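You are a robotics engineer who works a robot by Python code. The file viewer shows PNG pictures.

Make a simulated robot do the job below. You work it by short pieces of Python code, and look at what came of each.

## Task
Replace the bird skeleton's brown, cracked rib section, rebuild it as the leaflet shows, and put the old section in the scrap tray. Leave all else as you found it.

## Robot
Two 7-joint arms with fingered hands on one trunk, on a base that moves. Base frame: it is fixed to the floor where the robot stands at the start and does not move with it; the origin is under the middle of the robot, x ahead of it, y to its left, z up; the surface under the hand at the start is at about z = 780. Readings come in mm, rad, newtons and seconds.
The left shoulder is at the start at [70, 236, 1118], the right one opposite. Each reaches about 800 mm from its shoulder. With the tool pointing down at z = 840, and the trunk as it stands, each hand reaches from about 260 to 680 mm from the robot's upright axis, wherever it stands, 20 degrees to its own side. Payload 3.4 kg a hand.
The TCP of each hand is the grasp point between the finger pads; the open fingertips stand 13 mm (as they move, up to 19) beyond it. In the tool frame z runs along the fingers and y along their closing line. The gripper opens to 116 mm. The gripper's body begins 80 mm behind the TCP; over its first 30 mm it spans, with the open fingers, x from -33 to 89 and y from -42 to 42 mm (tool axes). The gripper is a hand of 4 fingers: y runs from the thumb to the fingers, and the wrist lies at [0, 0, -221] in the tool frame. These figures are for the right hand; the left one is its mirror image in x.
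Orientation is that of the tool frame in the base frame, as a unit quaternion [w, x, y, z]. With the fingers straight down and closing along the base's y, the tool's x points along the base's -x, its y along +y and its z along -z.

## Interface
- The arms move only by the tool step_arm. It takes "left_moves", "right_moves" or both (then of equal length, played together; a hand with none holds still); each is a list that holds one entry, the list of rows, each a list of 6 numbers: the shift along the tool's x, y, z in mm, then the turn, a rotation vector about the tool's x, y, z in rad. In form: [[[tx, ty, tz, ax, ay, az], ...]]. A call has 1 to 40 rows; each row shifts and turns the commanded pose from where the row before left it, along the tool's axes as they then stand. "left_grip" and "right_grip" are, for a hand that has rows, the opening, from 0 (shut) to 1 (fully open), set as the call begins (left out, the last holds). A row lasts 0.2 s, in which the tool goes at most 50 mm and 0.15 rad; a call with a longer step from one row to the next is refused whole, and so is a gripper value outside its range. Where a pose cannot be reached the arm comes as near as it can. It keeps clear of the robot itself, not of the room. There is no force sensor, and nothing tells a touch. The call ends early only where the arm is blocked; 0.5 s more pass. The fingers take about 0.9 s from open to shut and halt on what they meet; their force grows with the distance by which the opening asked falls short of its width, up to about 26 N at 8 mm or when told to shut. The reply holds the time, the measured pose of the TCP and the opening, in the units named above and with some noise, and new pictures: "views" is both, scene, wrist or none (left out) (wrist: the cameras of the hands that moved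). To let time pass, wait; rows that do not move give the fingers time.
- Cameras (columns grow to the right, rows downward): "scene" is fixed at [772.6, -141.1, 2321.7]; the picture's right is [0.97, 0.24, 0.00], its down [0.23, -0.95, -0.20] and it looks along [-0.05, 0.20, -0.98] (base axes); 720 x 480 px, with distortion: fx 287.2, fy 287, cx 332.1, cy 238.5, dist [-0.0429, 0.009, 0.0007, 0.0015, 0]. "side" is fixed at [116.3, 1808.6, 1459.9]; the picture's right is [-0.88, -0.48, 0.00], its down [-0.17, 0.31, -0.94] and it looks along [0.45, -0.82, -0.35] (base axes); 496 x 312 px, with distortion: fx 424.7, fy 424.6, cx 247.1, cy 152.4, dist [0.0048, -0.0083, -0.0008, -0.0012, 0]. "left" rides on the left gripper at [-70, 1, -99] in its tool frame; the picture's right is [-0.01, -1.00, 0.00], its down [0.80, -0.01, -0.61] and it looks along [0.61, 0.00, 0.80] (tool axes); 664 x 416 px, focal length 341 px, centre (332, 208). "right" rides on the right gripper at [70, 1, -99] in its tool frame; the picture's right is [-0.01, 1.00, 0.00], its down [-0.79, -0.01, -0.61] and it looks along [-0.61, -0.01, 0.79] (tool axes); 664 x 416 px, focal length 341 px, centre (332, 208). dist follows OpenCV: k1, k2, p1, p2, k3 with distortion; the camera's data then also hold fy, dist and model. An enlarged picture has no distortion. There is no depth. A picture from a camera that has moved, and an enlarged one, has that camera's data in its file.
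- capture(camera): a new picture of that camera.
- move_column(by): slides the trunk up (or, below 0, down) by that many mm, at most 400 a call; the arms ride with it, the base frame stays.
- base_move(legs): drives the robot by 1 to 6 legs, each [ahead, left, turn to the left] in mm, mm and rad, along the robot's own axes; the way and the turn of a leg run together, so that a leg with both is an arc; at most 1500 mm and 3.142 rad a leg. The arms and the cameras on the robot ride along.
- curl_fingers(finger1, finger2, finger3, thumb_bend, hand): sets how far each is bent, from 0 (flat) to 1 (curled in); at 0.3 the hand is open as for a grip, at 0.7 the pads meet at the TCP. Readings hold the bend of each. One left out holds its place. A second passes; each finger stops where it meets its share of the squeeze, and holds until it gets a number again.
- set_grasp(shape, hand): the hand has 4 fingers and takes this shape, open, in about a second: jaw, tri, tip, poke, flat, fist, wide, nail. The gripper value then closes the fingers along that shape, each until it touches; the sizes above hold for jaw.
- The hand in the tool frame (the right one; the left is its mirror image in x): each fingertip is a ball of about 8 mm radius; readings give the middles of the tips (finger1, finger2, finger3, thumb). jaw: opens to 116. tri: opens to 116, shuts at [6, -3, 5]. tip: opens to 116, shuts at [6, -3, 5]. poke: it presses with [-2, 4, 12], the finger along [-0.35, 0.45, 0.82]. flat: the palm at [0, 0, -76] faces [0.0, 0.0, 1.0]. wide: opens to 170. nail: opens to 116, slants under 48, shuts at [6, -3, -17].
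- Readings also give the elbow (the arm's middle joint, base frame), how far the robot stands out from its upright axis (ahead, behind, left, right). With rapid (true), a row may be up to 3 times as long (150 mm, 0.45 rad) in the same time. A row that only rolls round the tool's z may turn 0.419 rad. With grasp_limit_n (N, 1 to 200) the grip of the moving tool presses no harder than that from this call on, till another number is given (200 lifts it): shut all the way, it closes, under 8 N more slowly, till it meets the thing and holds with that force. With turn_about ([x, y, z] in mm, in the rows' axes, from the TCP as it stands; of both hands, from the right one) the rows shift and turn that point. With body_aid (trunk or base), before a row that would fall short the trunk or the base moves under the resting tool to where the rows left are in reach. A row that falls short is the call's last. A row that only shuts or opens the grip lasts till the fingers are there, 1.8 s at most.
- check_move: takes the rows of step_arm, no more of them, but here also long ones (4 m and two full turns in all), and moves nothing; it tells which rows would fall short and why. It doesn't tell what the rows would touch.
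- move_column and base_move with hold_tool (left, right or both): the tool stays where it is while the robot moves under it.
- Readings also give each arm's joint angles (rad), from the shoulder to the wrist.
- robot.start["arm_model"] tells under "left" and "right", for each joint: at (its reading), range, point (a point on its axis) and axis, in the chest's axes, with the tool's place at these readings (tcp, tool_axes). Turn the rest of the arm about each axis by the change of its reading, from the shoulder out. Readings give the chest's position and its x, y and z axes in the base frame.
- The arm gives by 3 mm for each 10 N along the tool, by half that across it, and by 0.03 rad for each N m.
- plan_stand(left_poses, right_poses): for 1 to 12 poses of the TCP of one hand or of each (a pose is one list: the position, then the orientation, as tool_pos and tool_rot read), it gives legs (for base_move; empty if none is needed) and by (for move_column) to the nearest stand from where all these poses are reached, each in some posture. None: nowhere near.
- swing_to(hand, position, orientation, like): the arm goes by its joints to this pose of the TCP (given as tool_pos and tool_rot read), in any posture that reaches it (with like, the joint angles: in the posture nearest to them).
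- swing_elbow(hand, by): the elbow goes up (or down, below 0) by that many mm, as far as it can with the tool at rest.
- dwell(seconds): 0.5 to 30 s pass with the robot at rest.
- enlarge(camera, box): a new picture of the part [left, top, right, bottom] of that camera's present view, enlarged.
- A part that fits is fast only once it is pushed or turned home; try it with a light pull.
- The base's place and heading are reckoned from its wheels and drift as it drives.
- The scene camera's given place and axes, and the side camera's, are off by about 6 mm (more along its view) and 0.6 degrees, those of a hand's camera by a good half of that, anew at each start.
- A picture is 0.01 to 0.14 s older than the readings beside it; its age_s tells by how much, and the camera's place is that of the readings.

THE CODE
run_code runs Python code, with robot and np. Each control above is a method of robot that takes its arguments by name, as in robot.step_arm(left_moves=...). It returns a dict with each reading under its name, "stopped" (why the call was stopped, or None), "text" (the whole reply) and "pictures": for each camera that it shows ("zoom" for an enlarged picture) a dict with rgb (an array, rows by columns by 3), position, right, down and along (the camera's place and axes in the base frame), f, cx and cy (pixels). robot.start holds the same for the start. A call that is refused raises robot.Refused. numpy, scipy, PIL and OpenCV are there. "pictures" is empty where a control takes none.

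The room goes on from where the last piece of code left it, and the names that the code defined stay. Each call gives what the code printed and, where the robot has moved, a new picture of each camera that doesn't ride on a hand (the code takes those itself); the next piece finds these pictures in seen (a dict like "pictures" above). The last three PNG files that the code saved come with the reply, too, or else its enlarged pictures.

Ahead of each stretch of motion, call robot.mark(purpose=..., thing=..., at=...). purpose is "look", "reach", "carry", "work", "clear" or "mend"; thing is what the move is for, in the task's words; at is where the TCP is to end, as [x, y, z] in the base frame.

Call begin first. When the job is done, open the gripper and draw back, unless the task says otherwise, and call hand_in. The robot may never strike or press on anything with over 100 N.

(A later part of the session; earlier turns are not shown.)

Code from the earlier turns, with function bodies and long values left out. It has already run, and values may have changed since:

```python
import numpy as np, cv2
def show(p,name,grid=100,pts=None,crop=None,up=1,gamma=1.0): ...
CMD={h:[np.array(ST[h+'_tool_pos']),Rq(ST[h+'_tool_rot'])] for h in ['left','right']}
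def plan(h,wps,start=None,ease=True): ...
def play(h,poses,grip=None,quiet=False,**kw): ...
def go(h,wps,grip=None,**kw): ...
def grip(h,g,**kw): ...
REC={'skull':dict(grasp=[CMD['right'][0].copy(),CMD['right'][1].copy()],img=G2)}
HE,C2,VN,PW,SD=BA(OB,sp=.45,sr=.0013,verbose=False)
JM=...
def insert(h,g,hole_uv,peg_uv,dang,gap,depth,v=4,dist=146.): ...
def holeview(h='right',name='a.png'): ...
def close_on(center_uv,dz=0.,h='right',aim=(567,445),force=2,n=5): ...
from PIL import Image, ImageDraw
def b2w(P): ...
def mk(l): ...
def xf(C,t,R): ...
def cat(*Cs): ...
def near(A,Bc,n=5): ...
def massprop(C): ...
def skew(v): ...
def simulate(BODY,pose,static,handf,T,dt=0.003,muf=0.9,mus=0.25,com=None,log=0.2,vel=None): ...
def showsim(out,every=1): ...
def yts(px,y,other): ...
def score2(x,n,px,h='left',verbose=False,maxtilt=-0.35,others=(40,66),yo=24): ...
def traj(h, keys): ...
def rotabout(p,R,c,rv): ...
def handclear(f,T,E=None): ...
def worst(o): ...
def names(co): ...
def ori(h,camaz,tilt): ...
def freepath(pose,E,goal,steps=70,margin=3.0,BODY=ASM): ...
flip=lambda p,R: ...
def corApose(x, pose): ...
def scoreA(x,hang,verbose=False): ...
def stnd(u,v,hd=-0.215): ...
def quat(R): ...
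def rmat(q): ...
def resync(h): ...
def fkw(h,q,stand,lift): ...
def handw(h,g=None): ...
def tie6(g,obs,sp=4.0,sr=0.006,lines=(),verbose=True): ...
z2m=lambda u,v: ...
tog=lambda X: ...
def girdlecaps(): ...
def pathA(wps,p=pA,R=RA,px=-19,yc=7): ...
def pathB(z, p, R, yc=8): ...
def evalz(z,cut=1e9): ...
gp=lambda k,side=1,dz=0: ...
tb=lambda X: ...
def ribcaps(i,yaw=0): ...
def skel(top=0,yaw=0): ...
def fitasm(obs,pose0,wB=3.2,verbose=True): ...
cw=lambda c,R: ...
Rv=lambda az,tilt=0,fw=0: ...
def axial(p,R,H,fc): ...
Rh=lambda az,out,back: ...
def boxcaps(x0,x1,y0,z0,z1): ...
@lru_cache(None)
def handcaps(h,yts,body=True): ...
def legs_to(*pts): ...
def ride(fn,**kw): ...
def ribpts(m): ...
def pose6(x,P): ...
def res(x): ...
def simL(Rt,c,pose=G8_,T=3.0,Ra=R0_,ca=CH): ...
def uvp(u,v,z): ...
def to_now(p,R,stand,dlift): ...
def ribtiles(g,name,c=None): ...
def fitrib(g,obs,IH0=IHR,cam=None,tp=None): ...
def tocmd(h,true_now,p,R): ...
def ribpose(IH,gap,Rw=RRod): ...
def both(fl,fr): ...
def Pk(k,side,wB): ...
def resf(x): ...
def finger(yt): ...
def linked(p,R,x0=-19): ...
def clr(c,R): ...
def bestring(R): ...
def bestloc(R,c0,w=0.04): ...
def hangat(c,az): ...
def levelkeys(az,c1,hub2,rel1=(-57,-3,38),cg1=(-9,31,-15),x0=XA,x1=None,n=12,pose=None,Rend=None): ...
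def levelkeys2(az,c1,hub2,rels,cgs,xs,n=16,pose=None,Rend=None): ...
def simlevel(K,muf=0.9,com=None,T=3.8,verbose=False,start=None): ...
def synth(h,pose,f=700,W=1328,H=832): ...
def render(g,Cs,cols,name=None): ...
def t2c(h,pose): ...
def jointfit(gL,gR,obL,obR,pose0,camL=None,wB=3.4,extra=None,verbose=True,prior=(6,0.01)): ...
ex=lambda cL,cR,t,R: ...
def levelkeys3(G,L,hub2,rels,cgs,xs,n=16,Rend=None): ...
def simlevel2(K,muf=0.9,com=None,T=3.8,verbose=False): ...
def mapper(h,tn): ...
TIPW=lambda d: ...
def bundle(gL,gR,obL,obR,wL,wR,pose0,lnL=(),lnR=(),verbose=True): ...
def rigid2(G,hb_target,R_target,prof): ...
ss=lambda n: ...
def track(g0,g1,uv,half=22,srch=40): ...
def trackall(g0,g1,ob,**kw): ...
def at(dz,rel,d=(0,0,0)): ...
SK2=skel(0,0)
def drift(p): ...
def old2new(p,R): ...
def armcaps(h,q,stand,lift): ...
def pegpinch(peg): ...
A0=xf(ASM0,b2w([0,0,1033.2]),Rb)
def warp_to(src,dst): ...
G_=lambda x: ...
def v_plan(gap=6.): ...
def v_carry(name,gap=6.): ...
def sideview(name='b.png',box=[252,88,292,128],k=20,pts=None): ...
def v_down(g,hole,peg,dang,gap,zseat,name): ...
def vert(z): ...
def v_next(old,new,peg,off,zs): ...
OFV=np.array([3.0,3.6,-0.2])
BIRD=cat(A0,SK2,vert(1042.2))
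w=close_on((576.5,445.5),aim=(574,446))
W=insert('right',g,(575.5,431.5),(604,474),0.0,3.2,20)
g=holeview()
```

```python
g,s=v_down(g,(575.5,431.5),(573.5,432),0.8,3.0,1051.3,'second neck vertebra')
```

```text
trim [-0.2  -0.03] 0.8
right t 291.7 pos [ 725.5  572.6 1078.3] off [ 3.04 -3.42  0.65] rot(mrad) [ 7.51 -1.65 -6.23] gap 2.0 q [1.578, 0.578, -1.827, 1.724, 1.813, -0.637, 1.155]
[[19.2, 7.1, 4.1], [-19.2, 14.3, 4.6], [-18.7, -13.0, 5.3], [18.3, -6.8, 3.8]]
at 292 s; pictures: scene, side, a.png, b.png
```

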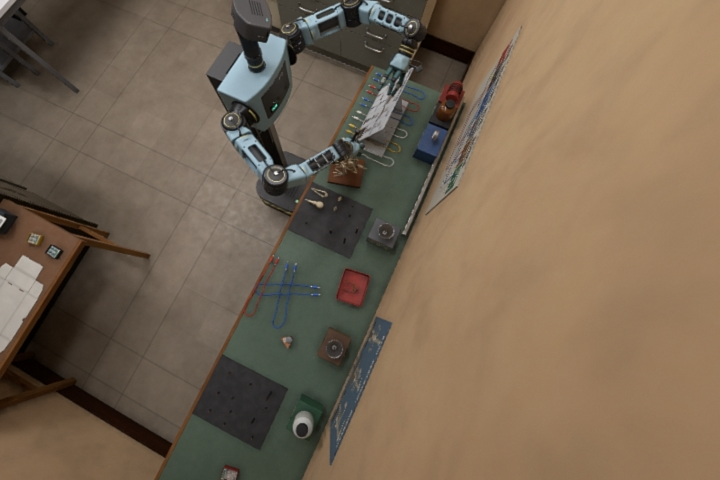

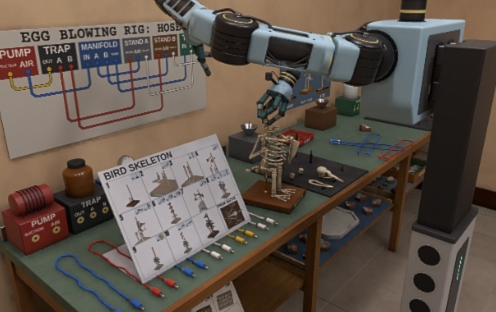

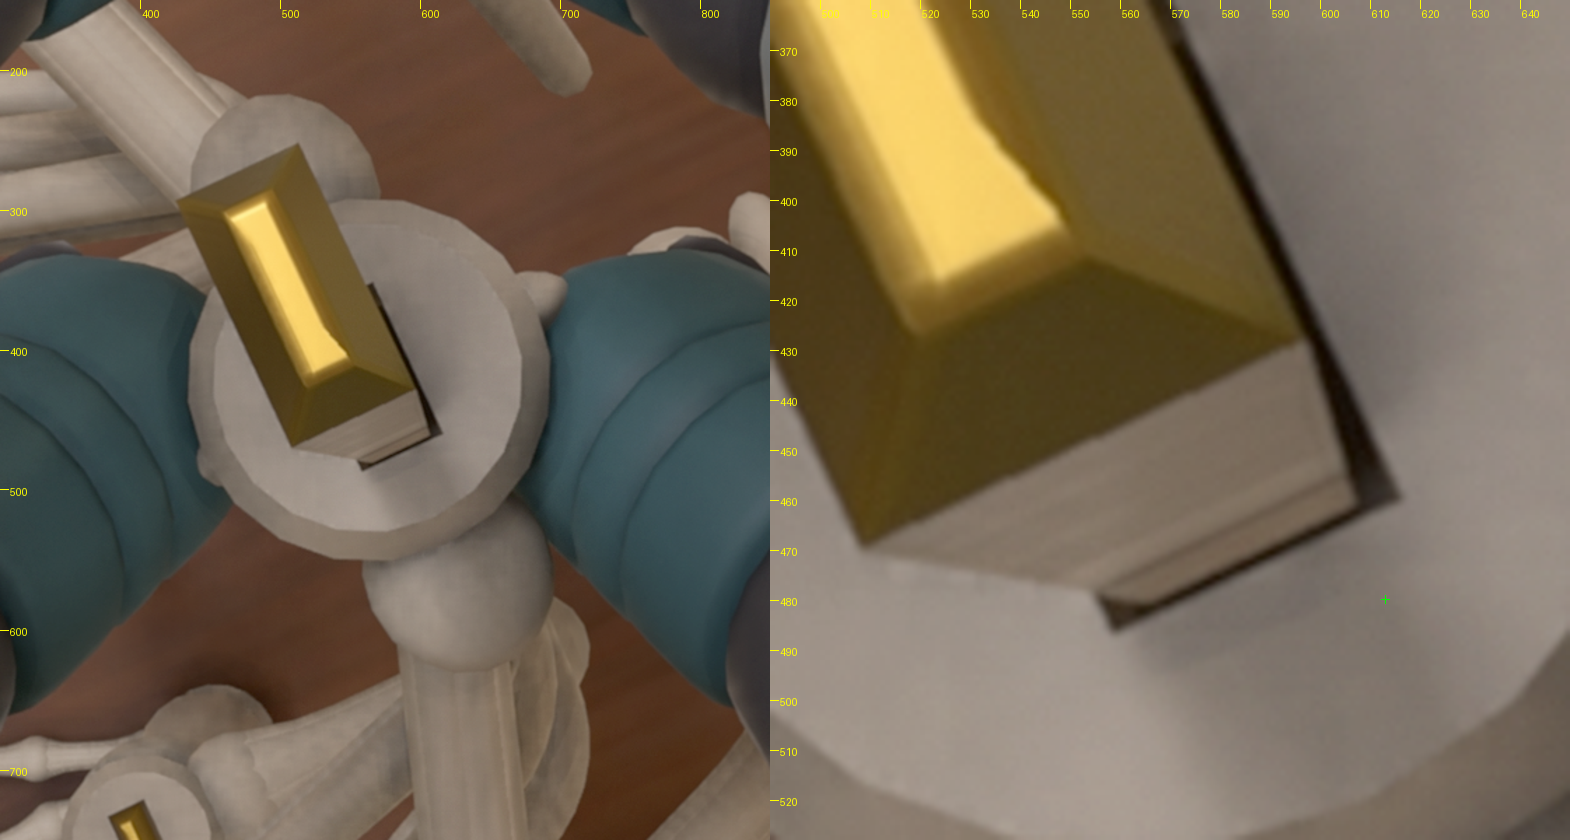

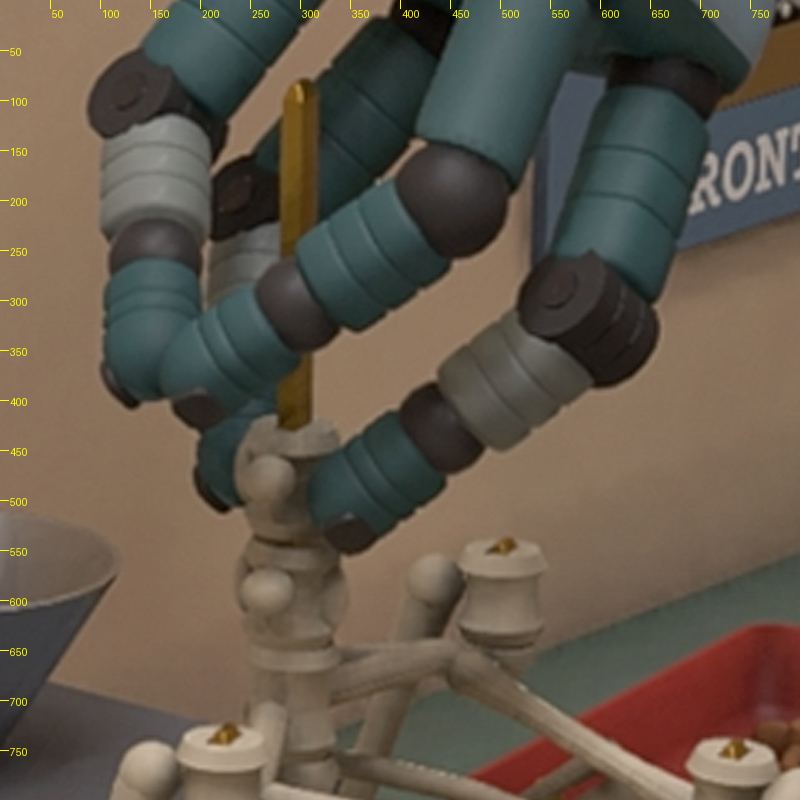

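```python
g,s=v_next('second neck vertebra','third neck vertebra','P4',np.array([-1.5,0.5,0.3]),[1042.2,1060.3])
```

```text
18 [12.0, 14.6, 17.3, 32.1, 43.3, 51.6, 58.5, 72.4, 79.7, 91.0, 104.7, 121.0, 131.9, 137.0, 140.9, 143.7, 146.1, 148.7]
right t 297.5 pos [683.8 337.2 818.6] off [ 0.75 -1.05 -0.84] rot(mrad) [ 1.19 -2.49 -1.41] gap 37.9 q [0.862, 0.827, -1.637, 1.215, 2.293, -0.438, 0.115]
at 297 s; pictures: scene, side, a.png, b.png
```

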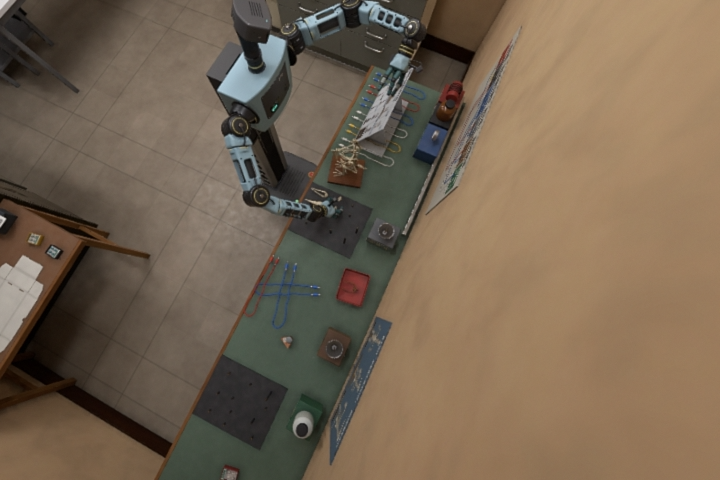

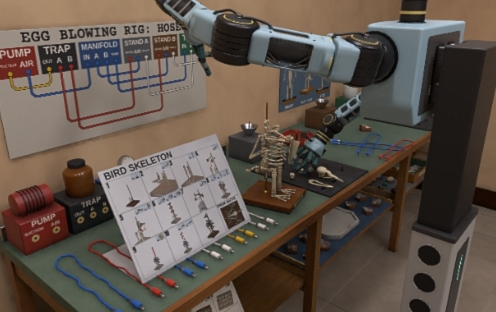

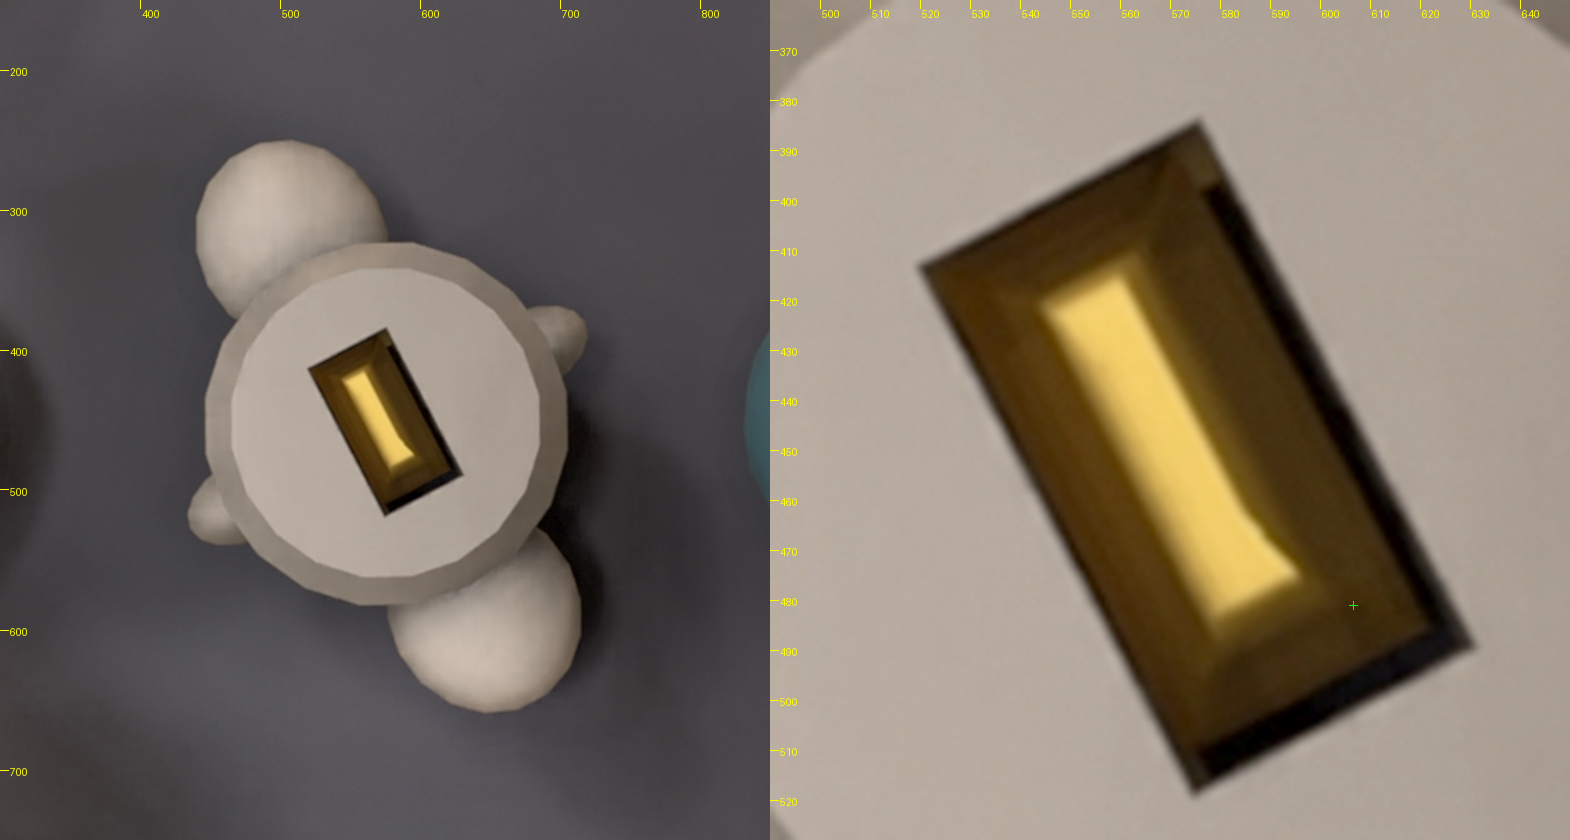

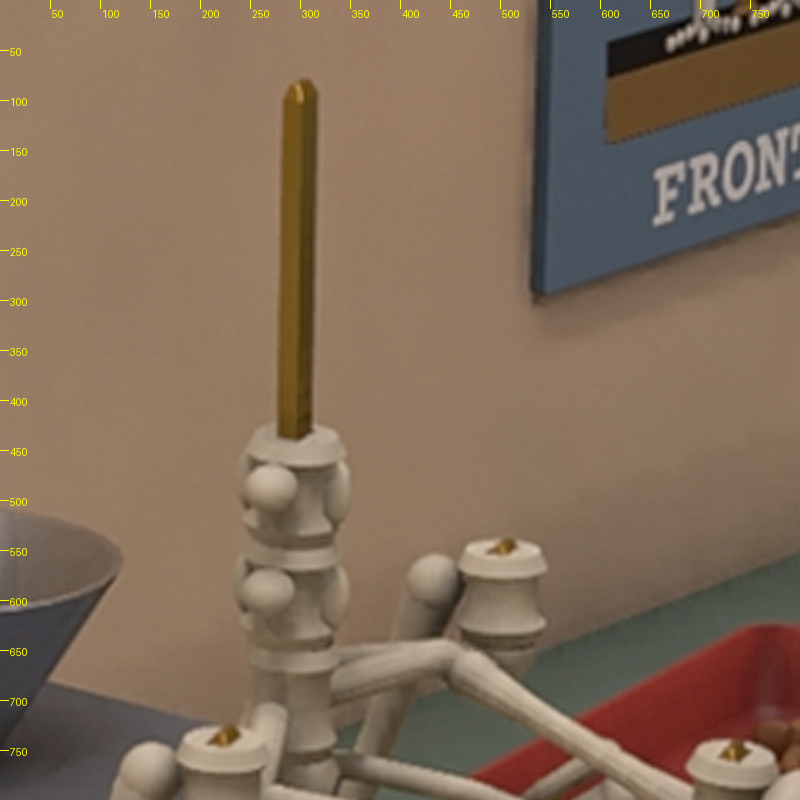

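```python
OFV=np.array([2.8,5.0,-0.2]); BIRD=cat(A0,SK2,vert(1042.2),vert(1060.3))
robot.mark(purpose='reach',thing='third neck vertebra',at=[float(x) for x in CMD['right'][0]])
w=close_on((575,451.5),aim=(574,451),n=4); print(w); assert 13<w<17.5
g=v_carry('third neck vertebra',gap=4.5); s=sideview(pts=[PW['rod']])
```

```text
right t 300.0 pos [684.  336.8 818.9] off [ 0.92 -1.38 -0.54] rot(mrad) [ 1.19 -2.49 -1.41] gap 2.5 q [0.862, 0.827, -1.637, 1.213, 2.293, -0.44, 0.115]
[[18.4, 6.1, 4.4], [-19.2, 15.6, 3.8], [-19.7, -12.8, 4.1], [18.4, -6.4, 4.9]]
14.2
22 [149.1, 149.1, 146.9, 144.4, 140.1, 134.5, 128.4, 118.6, 110.2, 105.1, 106.9, 113.6, 126.3, 130.8, 111.8, 89.4, 67.0, 39.8, 24.5, 16.5, 7.9, -0.0]
right t 305.3 pos [ 725.5  575.3 1157.7] off [ 2.65 -2.73 -0.75] rot(mrad) [ 0.25 -3.97 -2.95] gap 2.4 q [1.738, 0.6, -1.766, 1.778, 1.899, -0.757, 1.236]
[[18.4, 6.1, 4.4], [-19.2, 15.6, 3.8], [-18.5, -14.3, 4.4], [18.4, -6.4, 4.9]]
at 305 s; pictures: scene, side, a.png, b.png
```

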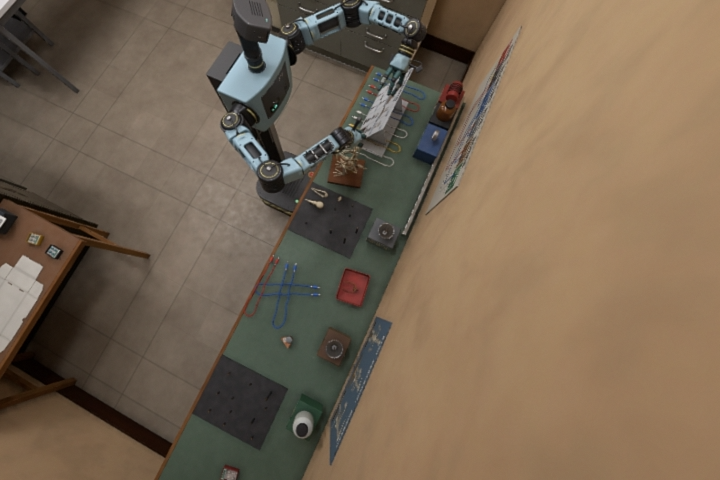

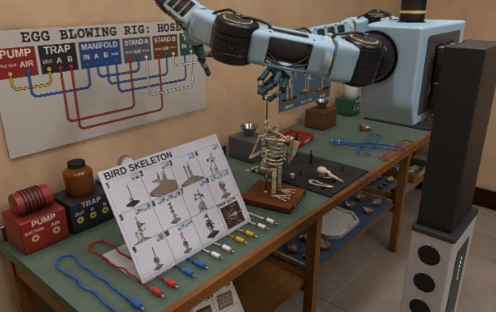

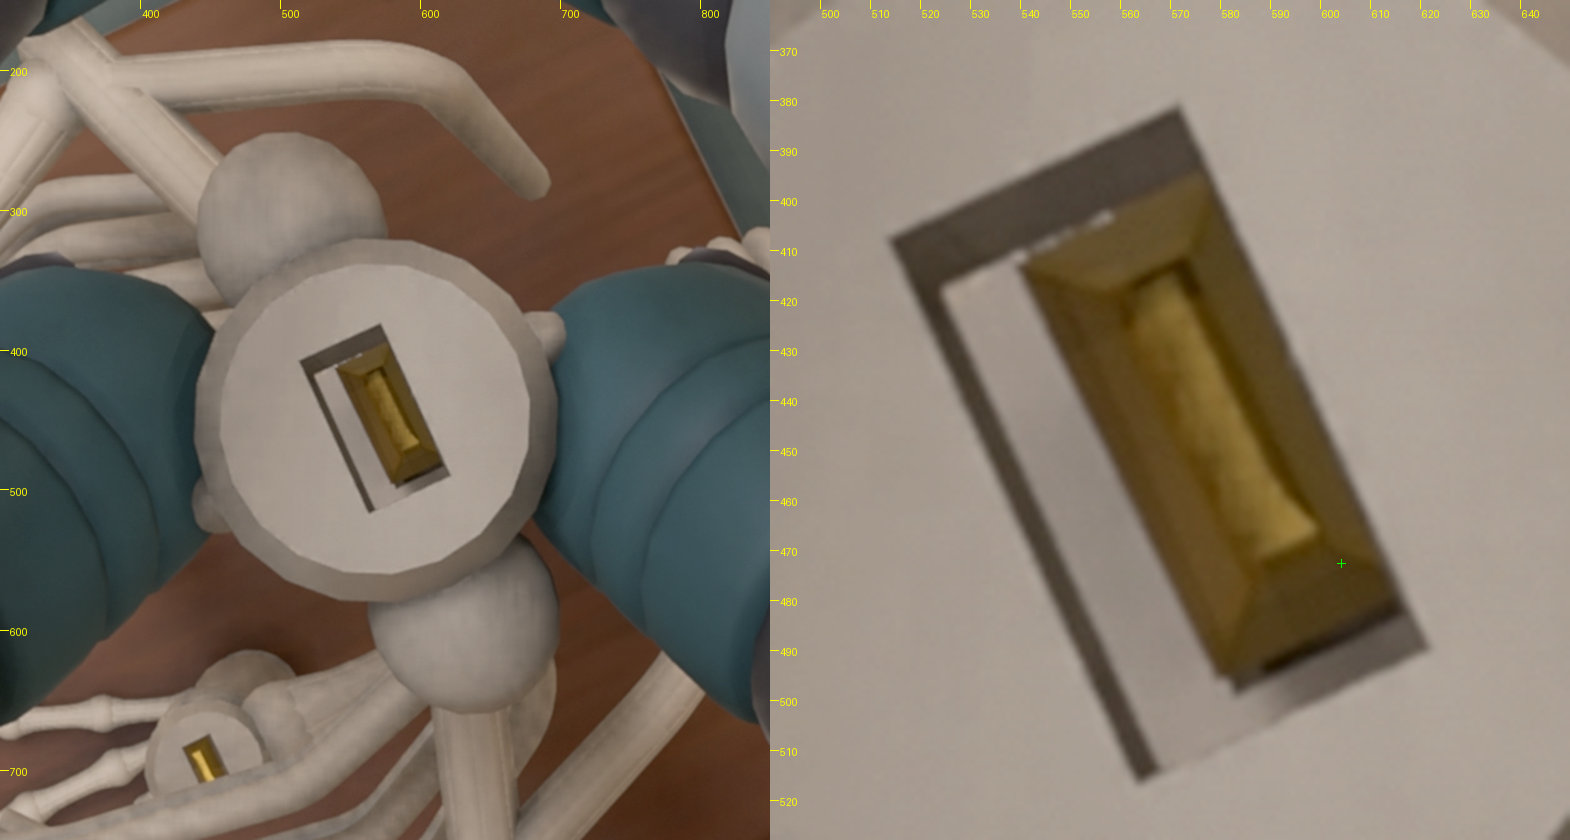

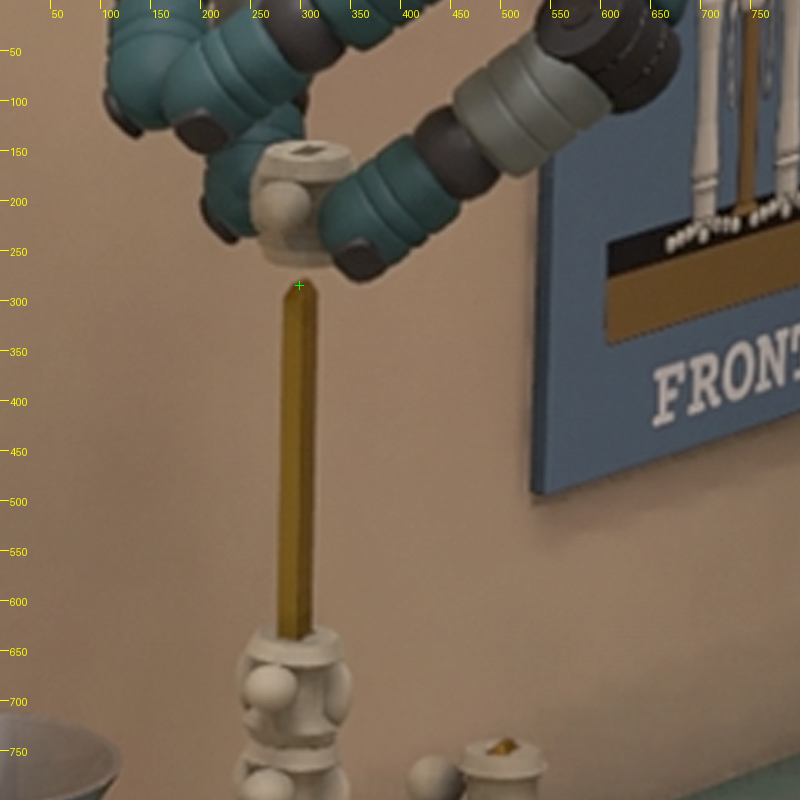

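```python
g,s=v_down(g,(571.2,454),(579.5,443),0.8,4.6,1069.3,'third neck vertebra')
```

```text
trim [ 0.54 -0.85] 0.8
right t 308.0 pos [ 726.   574.5 1094.9] off [ 2.85 -4.15  0.15] rot(mrad) [-0.41 -2.42 -4.06] gap 2.4 q [1.644, 0.571, -1.84, 1.742, 1.848, -0.654, 1.176]
[[18.4, 6.1, 4.4], [-19.2, 15.6, 3.8], [-19.1, -12.8, 3.9], [18.4, -6.4, 4.9]]
at 308 s; pictures: scene, side, a.png, b.png
```

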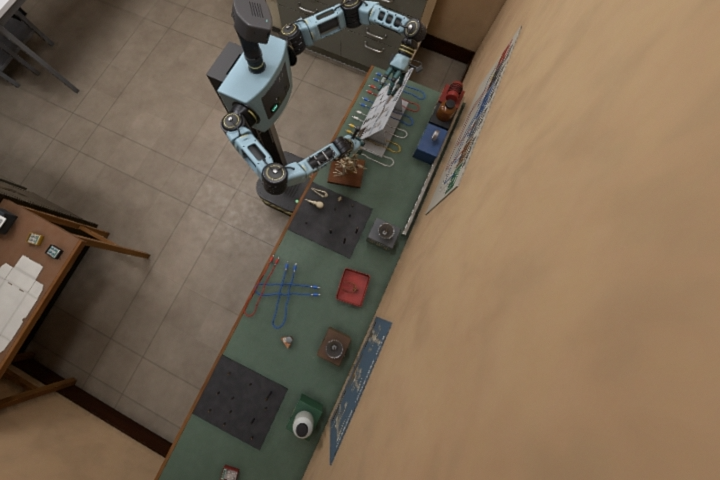

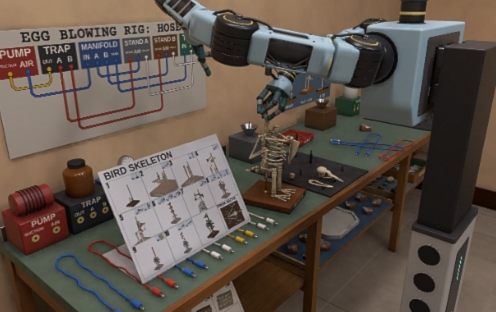

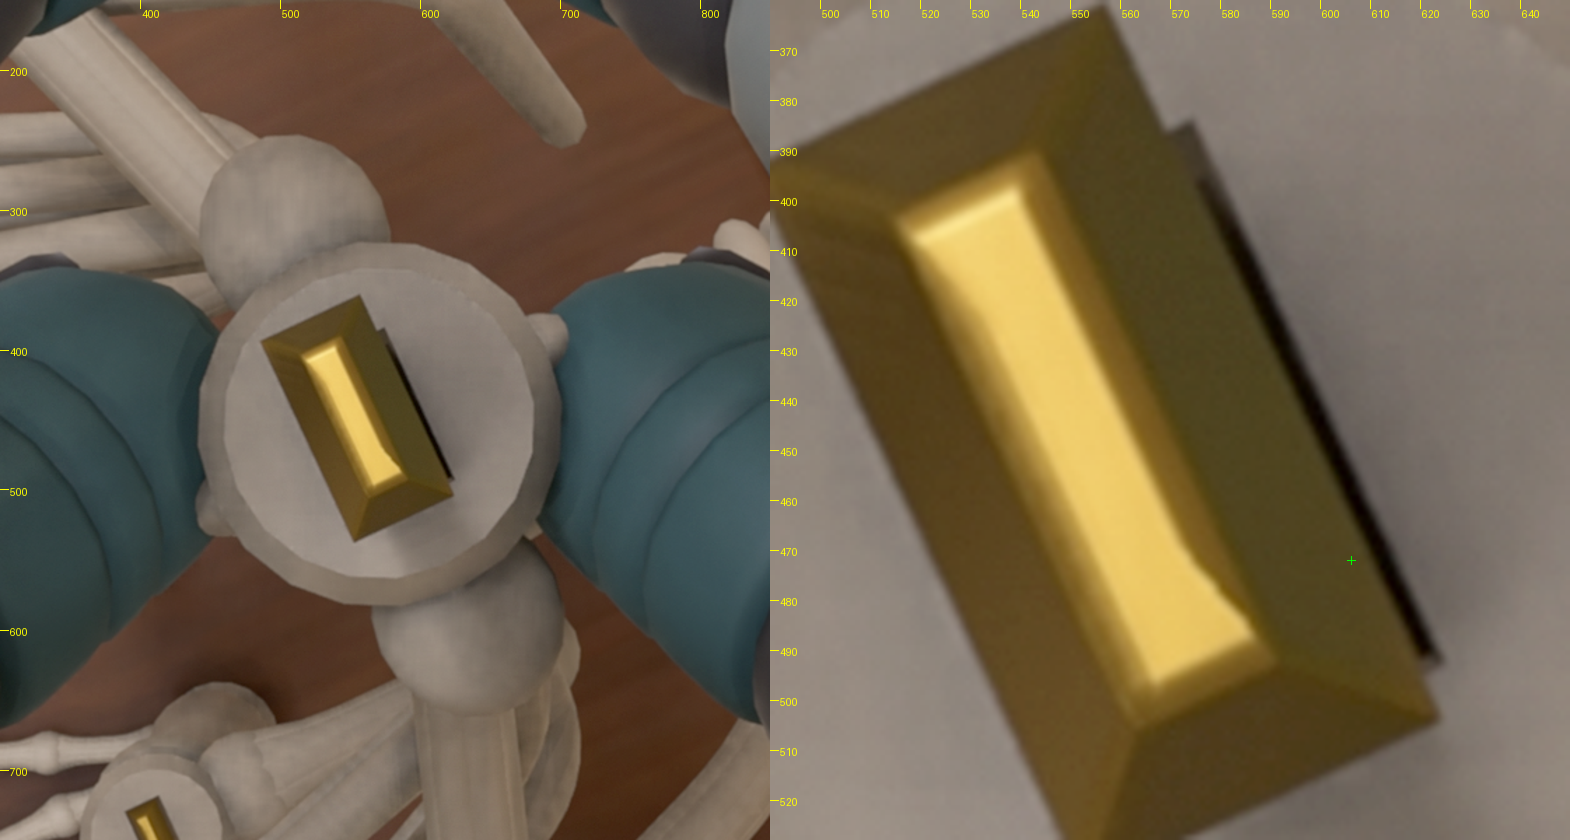

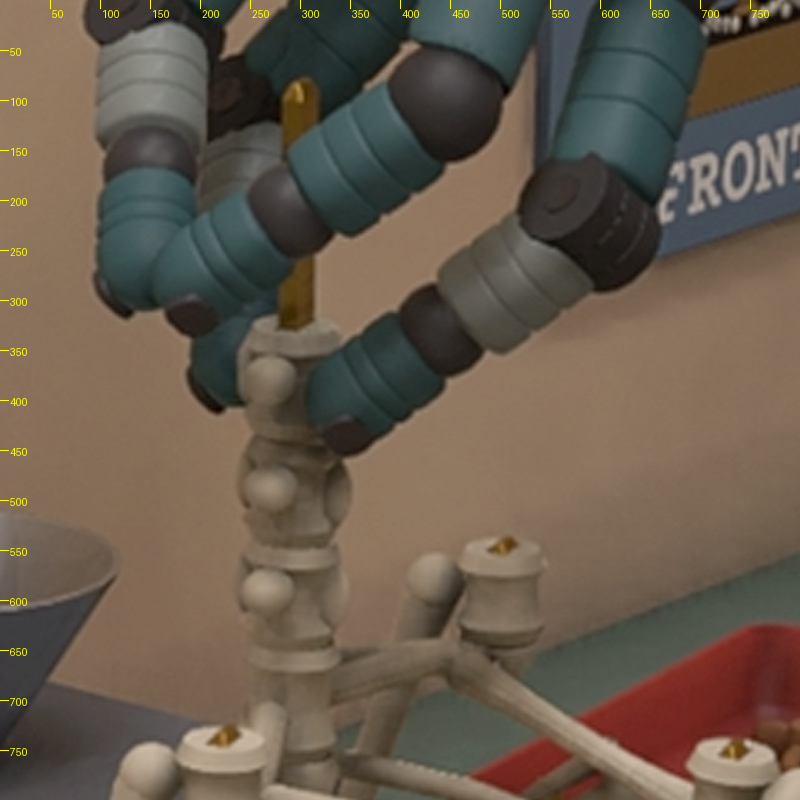

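```python
g,s=v_next('third neck vertebra','top neck vertebra','P3',np.array([-1.5,0.5,0.3]),[1042.2,1060.3,1078.4])
```

```text
17 [10.3, 13.3, 17.1, 30.5, 46.5, 45.0, 35.9, 36.9, 39.3, 49.0, 61.6, 72.9, 79.7, 83.9, 88.1, 89.7, 87.9]
right t 313.7 pos [699.2 397.2 818.5] off [ 2.56 -1.34 -0.93] rot(mrad) [ 6.54 -6.19 -5.06] gap 37.0 q [0.909, 0.731, -1.71, 1.267, 2.107, -0.333, 0.38]
at 314 s; pictures: scene, side, a.png, b.png
```

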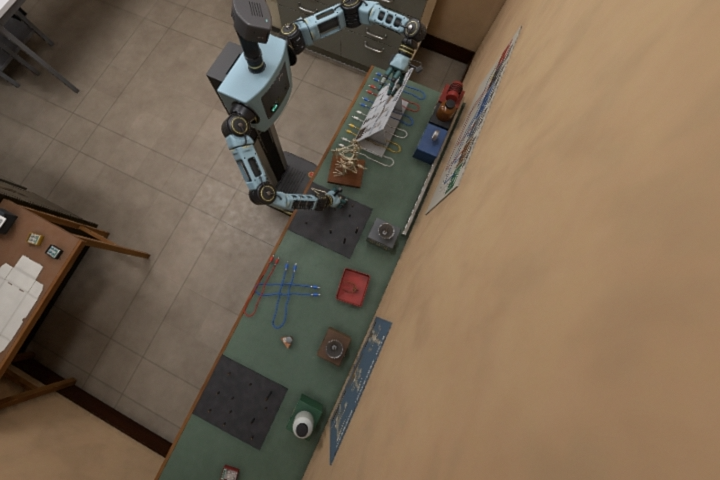

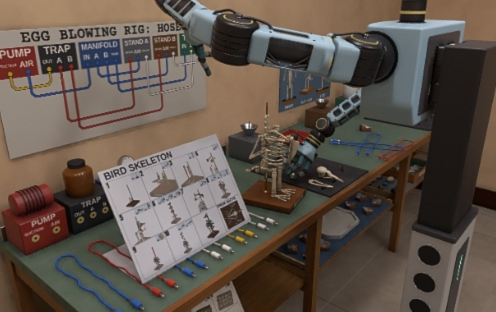

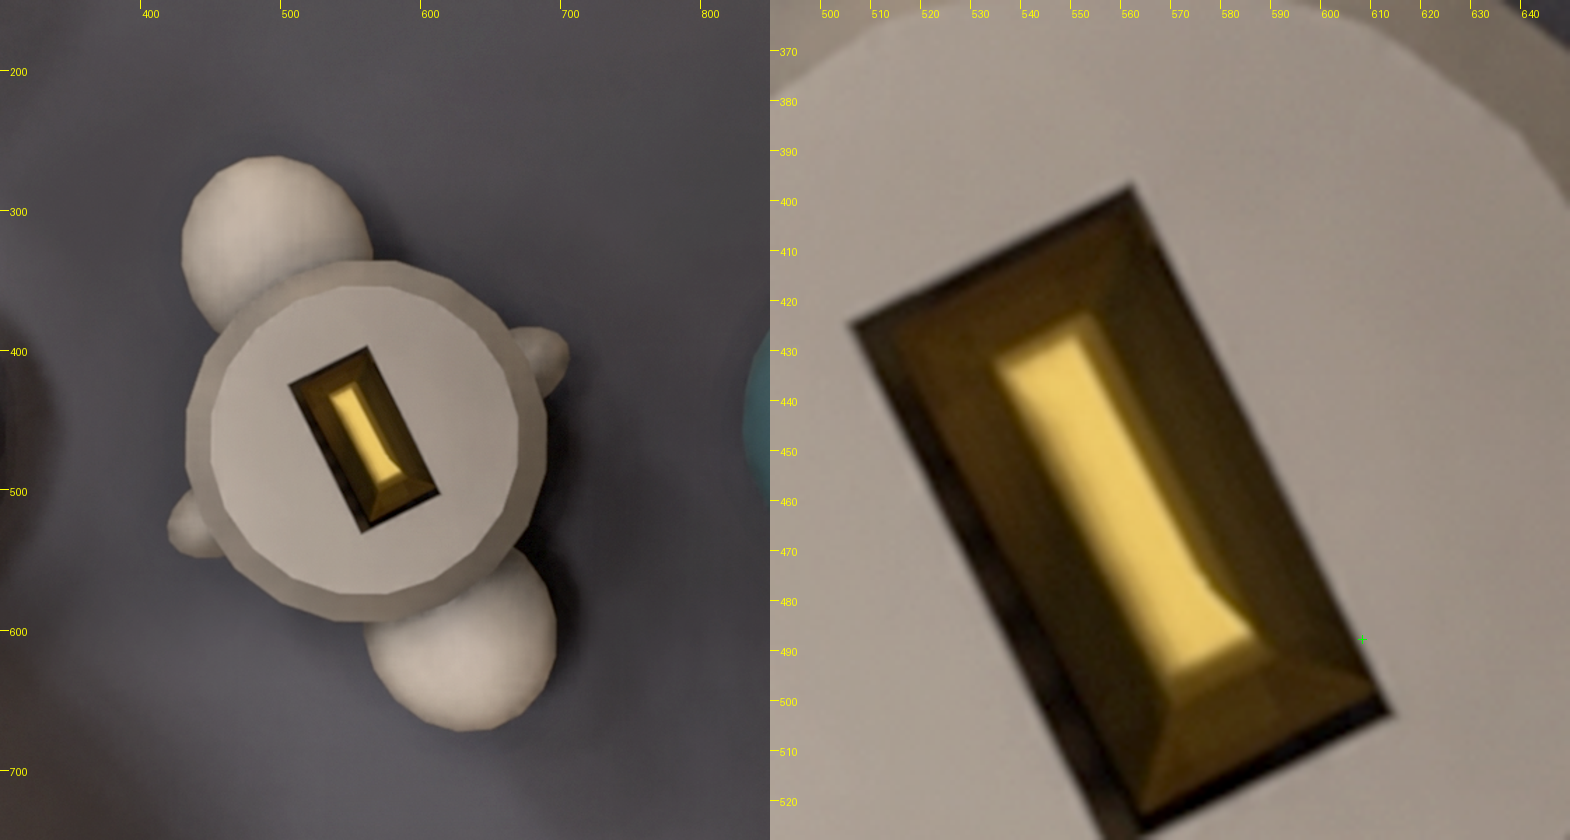

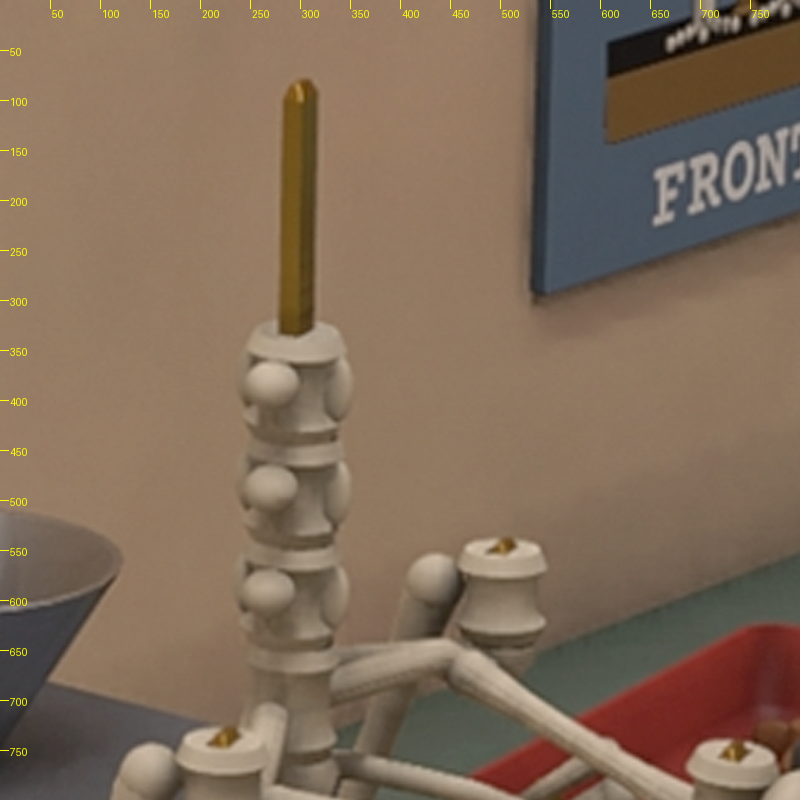

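```python
BIRD=cat(A0,SK2,vert(1042.2),vert(1060.3),vert(1078.4)); OFV=np.array([2.6,4.6,-0.2])
robot.mark(purpose='reach',thing='top neck vertebra',at=[float(x) for x in CMD['right'][0]])
w=close_on((560.5,463.5),aim=(572,451),n=4); print(w); assert 13<w<17.5
g=v_carry('top neck vertebra',gap=4.5); s=sideview(pts=[PW['rod']])
```

```text
right t 315.0 pos [699.1 397.  818.8] off [ 3.54 -1.4  -0.63] rot(mrad) [ 7.11 -4.62 -1.64] gap 5.1 q [0.908, 0.735, -1.712, 1.271, 2.105, -0.332, 0.38]
[[19.2, 9.6, 5.0], [-19.2, 13.9, 5.1], [-18.6, -14.3, 4.7], [19.1, -7.8, 5.7]]
14.100000000000001
21 [88.5, 88.4, 88.4, 87.8, 82.7, 74.3, 70.1, 66.9, 65.8, 71.8, 79.5, 99.7, 116.9, 111.0, 91.5, 69.0, 41.7, 25.0, 16.8, 8.1, -0.0]
right t 320.4 pos [ 726.5  574.8 1157.1] off [ 3.45 -3.63 -1.35] rot(mrad) [ 6.26 -5.93 -9.25] gap 1.6 q [1.742, 0.595, -1.773, 1.77, 1.911, -0.749, 1.225]
[[18.8, 7.0, 3.5], [-19.2, 13.9, 5.1], [-18.6, -14.3, 4.7], [19.5, -5.5, 4.8]]
at 320 s; pictures: scene, side, a.png, b.png
```

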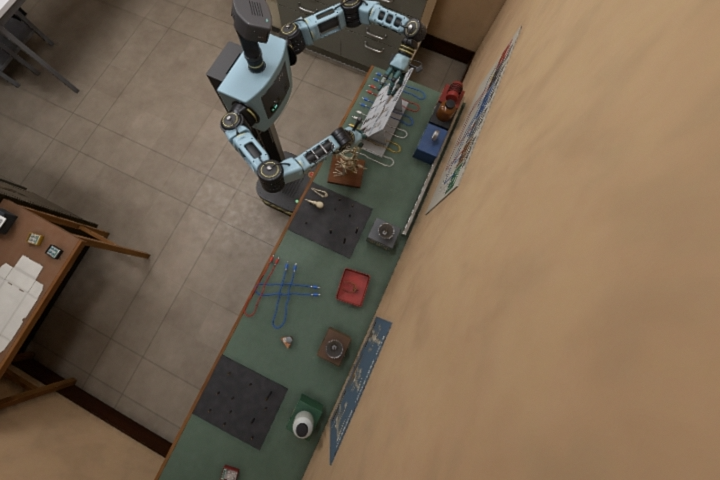

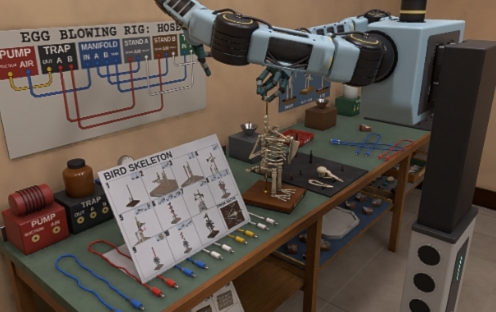

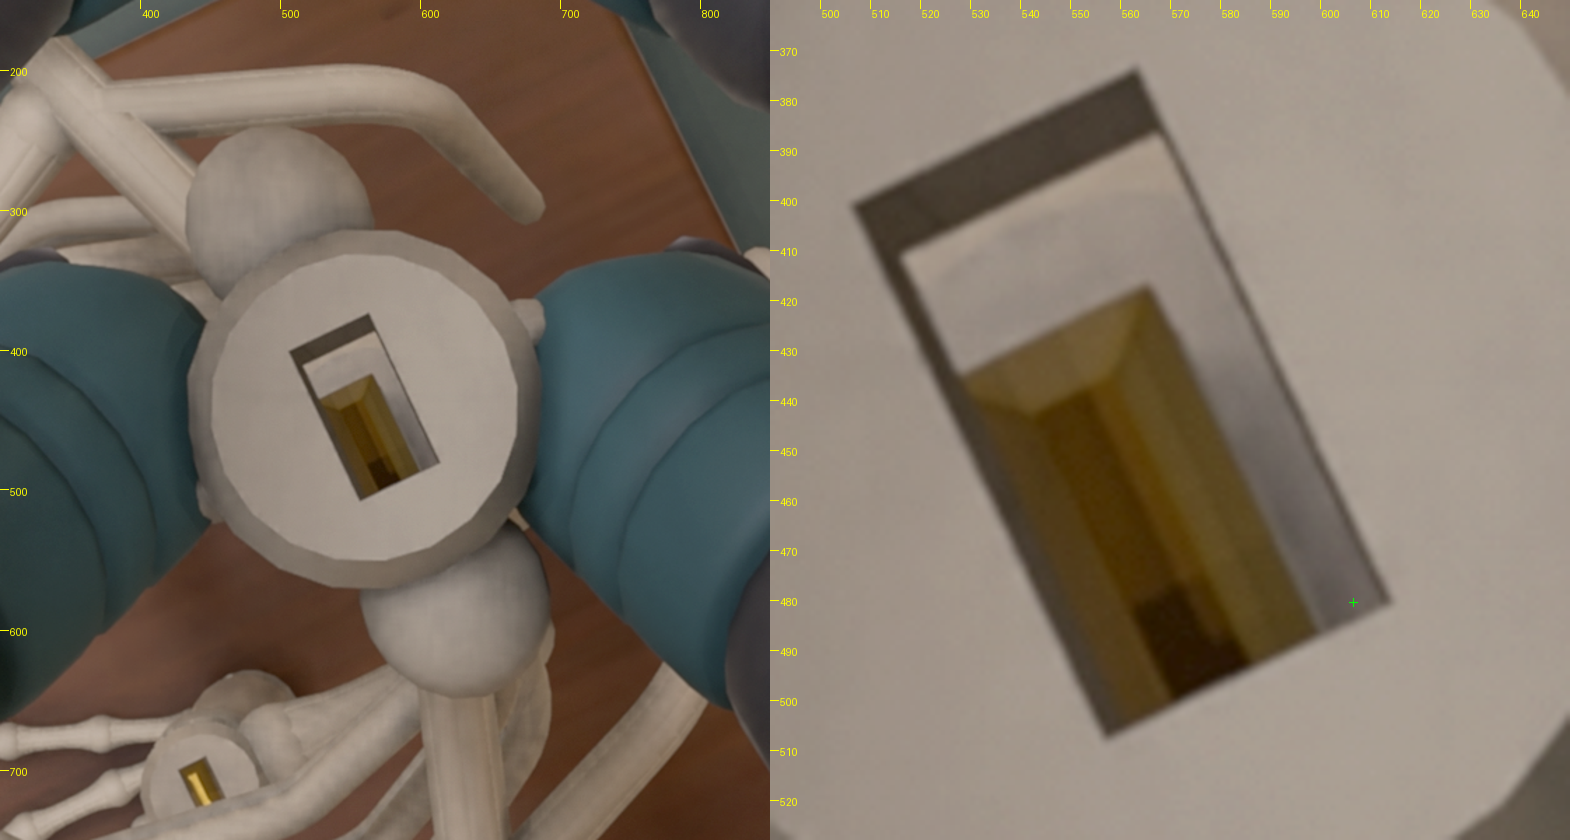

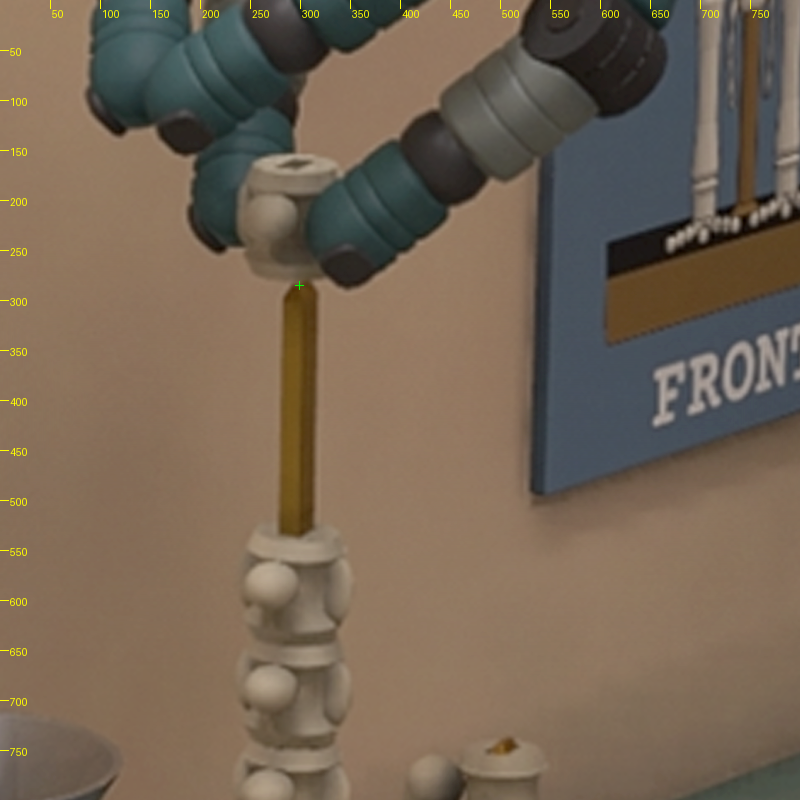

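```python
W=insert('right',g,(563.5,445.5),(565,468.4),0.0,2.6,20)
robot.mark(purpose='carry',thing='top neck vertebra',at=[float(x) for x in W[0][0]])
play('right',[(W[0][0]+[0,0,0.3],W[0][1])]); g=holeview()
```

```text
trim [0.05 1.62] 0.0
right t 321.0 pos [ 724.9  574.  1158.8] off [ 2.45 -2.93  0.55] rot(mrad) [ 6.26 -5.93 -9.25] gap 1.6 q [1.742, 0.602, -1.773, 1.778, 1.909, -0.749, 1.227]
at 321 s; pictures: scene, side, a.png
```

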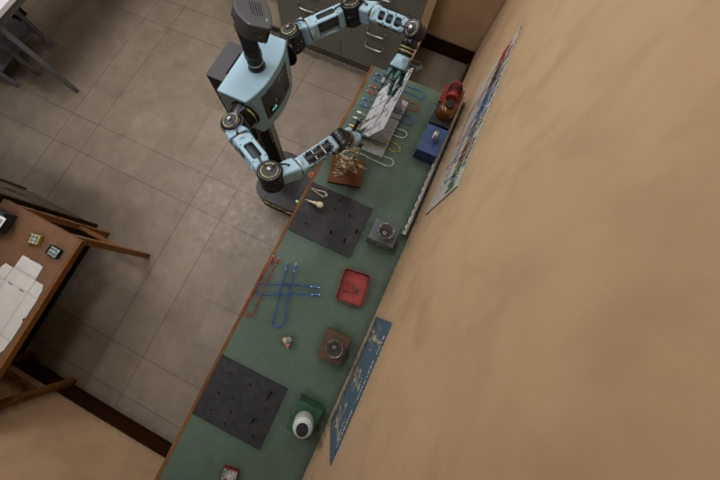

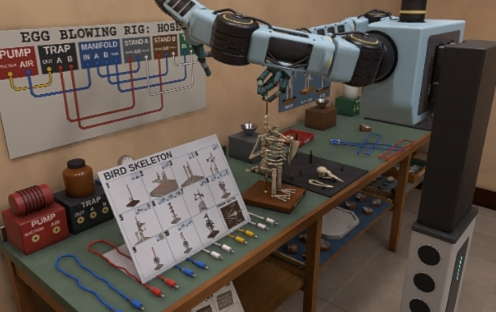

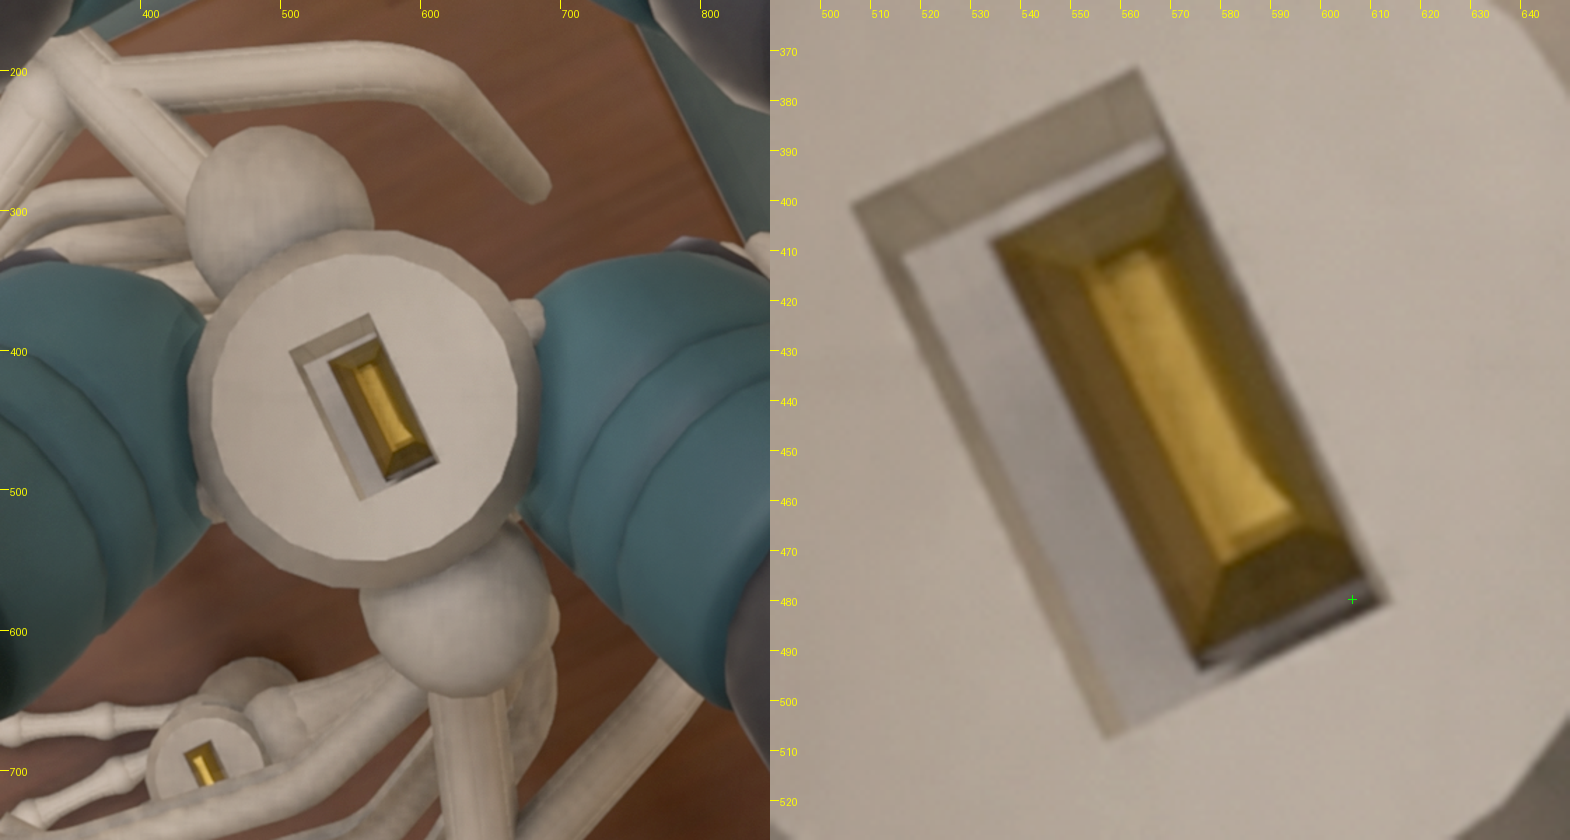

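```python
g,s=v_down(g,(563.5,445.5),(572,441),0.5,3.3,1087.3,'top neck vertebra')
for k in ('img','parkimg'): print(k,REC['jaw'][k]['rgb'].shape,REC['jaw'][k]['f'],REC['jaw'][k]['cx'],REC['jaw'][k]['cy'])
print(JM)
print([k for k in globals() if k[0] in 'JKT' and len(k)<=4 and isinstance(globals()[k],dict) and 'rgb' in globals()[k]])
a=show(REC['jaw']['img'],None,100,gamma=.8); b=show(REC['jaw']['parkimg'],None,100,gamma=.8)
Image.fromarray(np.hstack([np.array(a),np.array(b.resize(a.size))])).resize((2000,int(2000*a.size[1]/2/a.size[0]))).save('c.png')
```

```text
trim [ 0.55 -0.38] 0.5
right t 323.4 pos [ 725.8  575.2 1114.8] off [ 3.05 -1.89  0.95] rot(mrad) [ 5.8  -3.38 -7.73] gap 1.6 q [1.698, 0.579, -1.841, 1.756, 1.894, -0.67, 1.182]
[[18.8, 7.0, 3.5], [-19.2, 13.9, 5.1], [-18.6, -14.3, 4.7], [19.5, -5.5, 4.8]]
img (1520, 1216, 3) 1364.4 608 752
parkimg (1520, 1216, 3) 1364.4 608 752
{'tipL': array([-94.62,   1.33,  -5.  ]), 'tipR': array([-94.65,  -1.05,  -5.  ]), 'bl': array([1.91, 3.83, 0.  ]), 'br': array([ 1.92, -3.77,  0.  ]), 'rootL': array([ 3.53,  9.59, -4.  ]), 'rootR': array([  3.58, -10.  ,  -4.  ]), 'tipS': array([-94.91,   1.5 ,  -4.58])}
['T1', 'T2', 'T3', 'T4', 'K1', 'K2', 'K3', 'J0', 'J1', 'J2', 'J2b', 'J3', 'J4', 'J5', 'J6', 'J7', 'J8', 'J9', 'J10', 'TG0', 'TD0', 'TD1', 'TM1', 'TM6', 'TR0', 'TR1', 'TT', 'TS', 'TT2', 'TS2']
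at 323 s; pictures: scene, side, a.png, b.png, c.png
```

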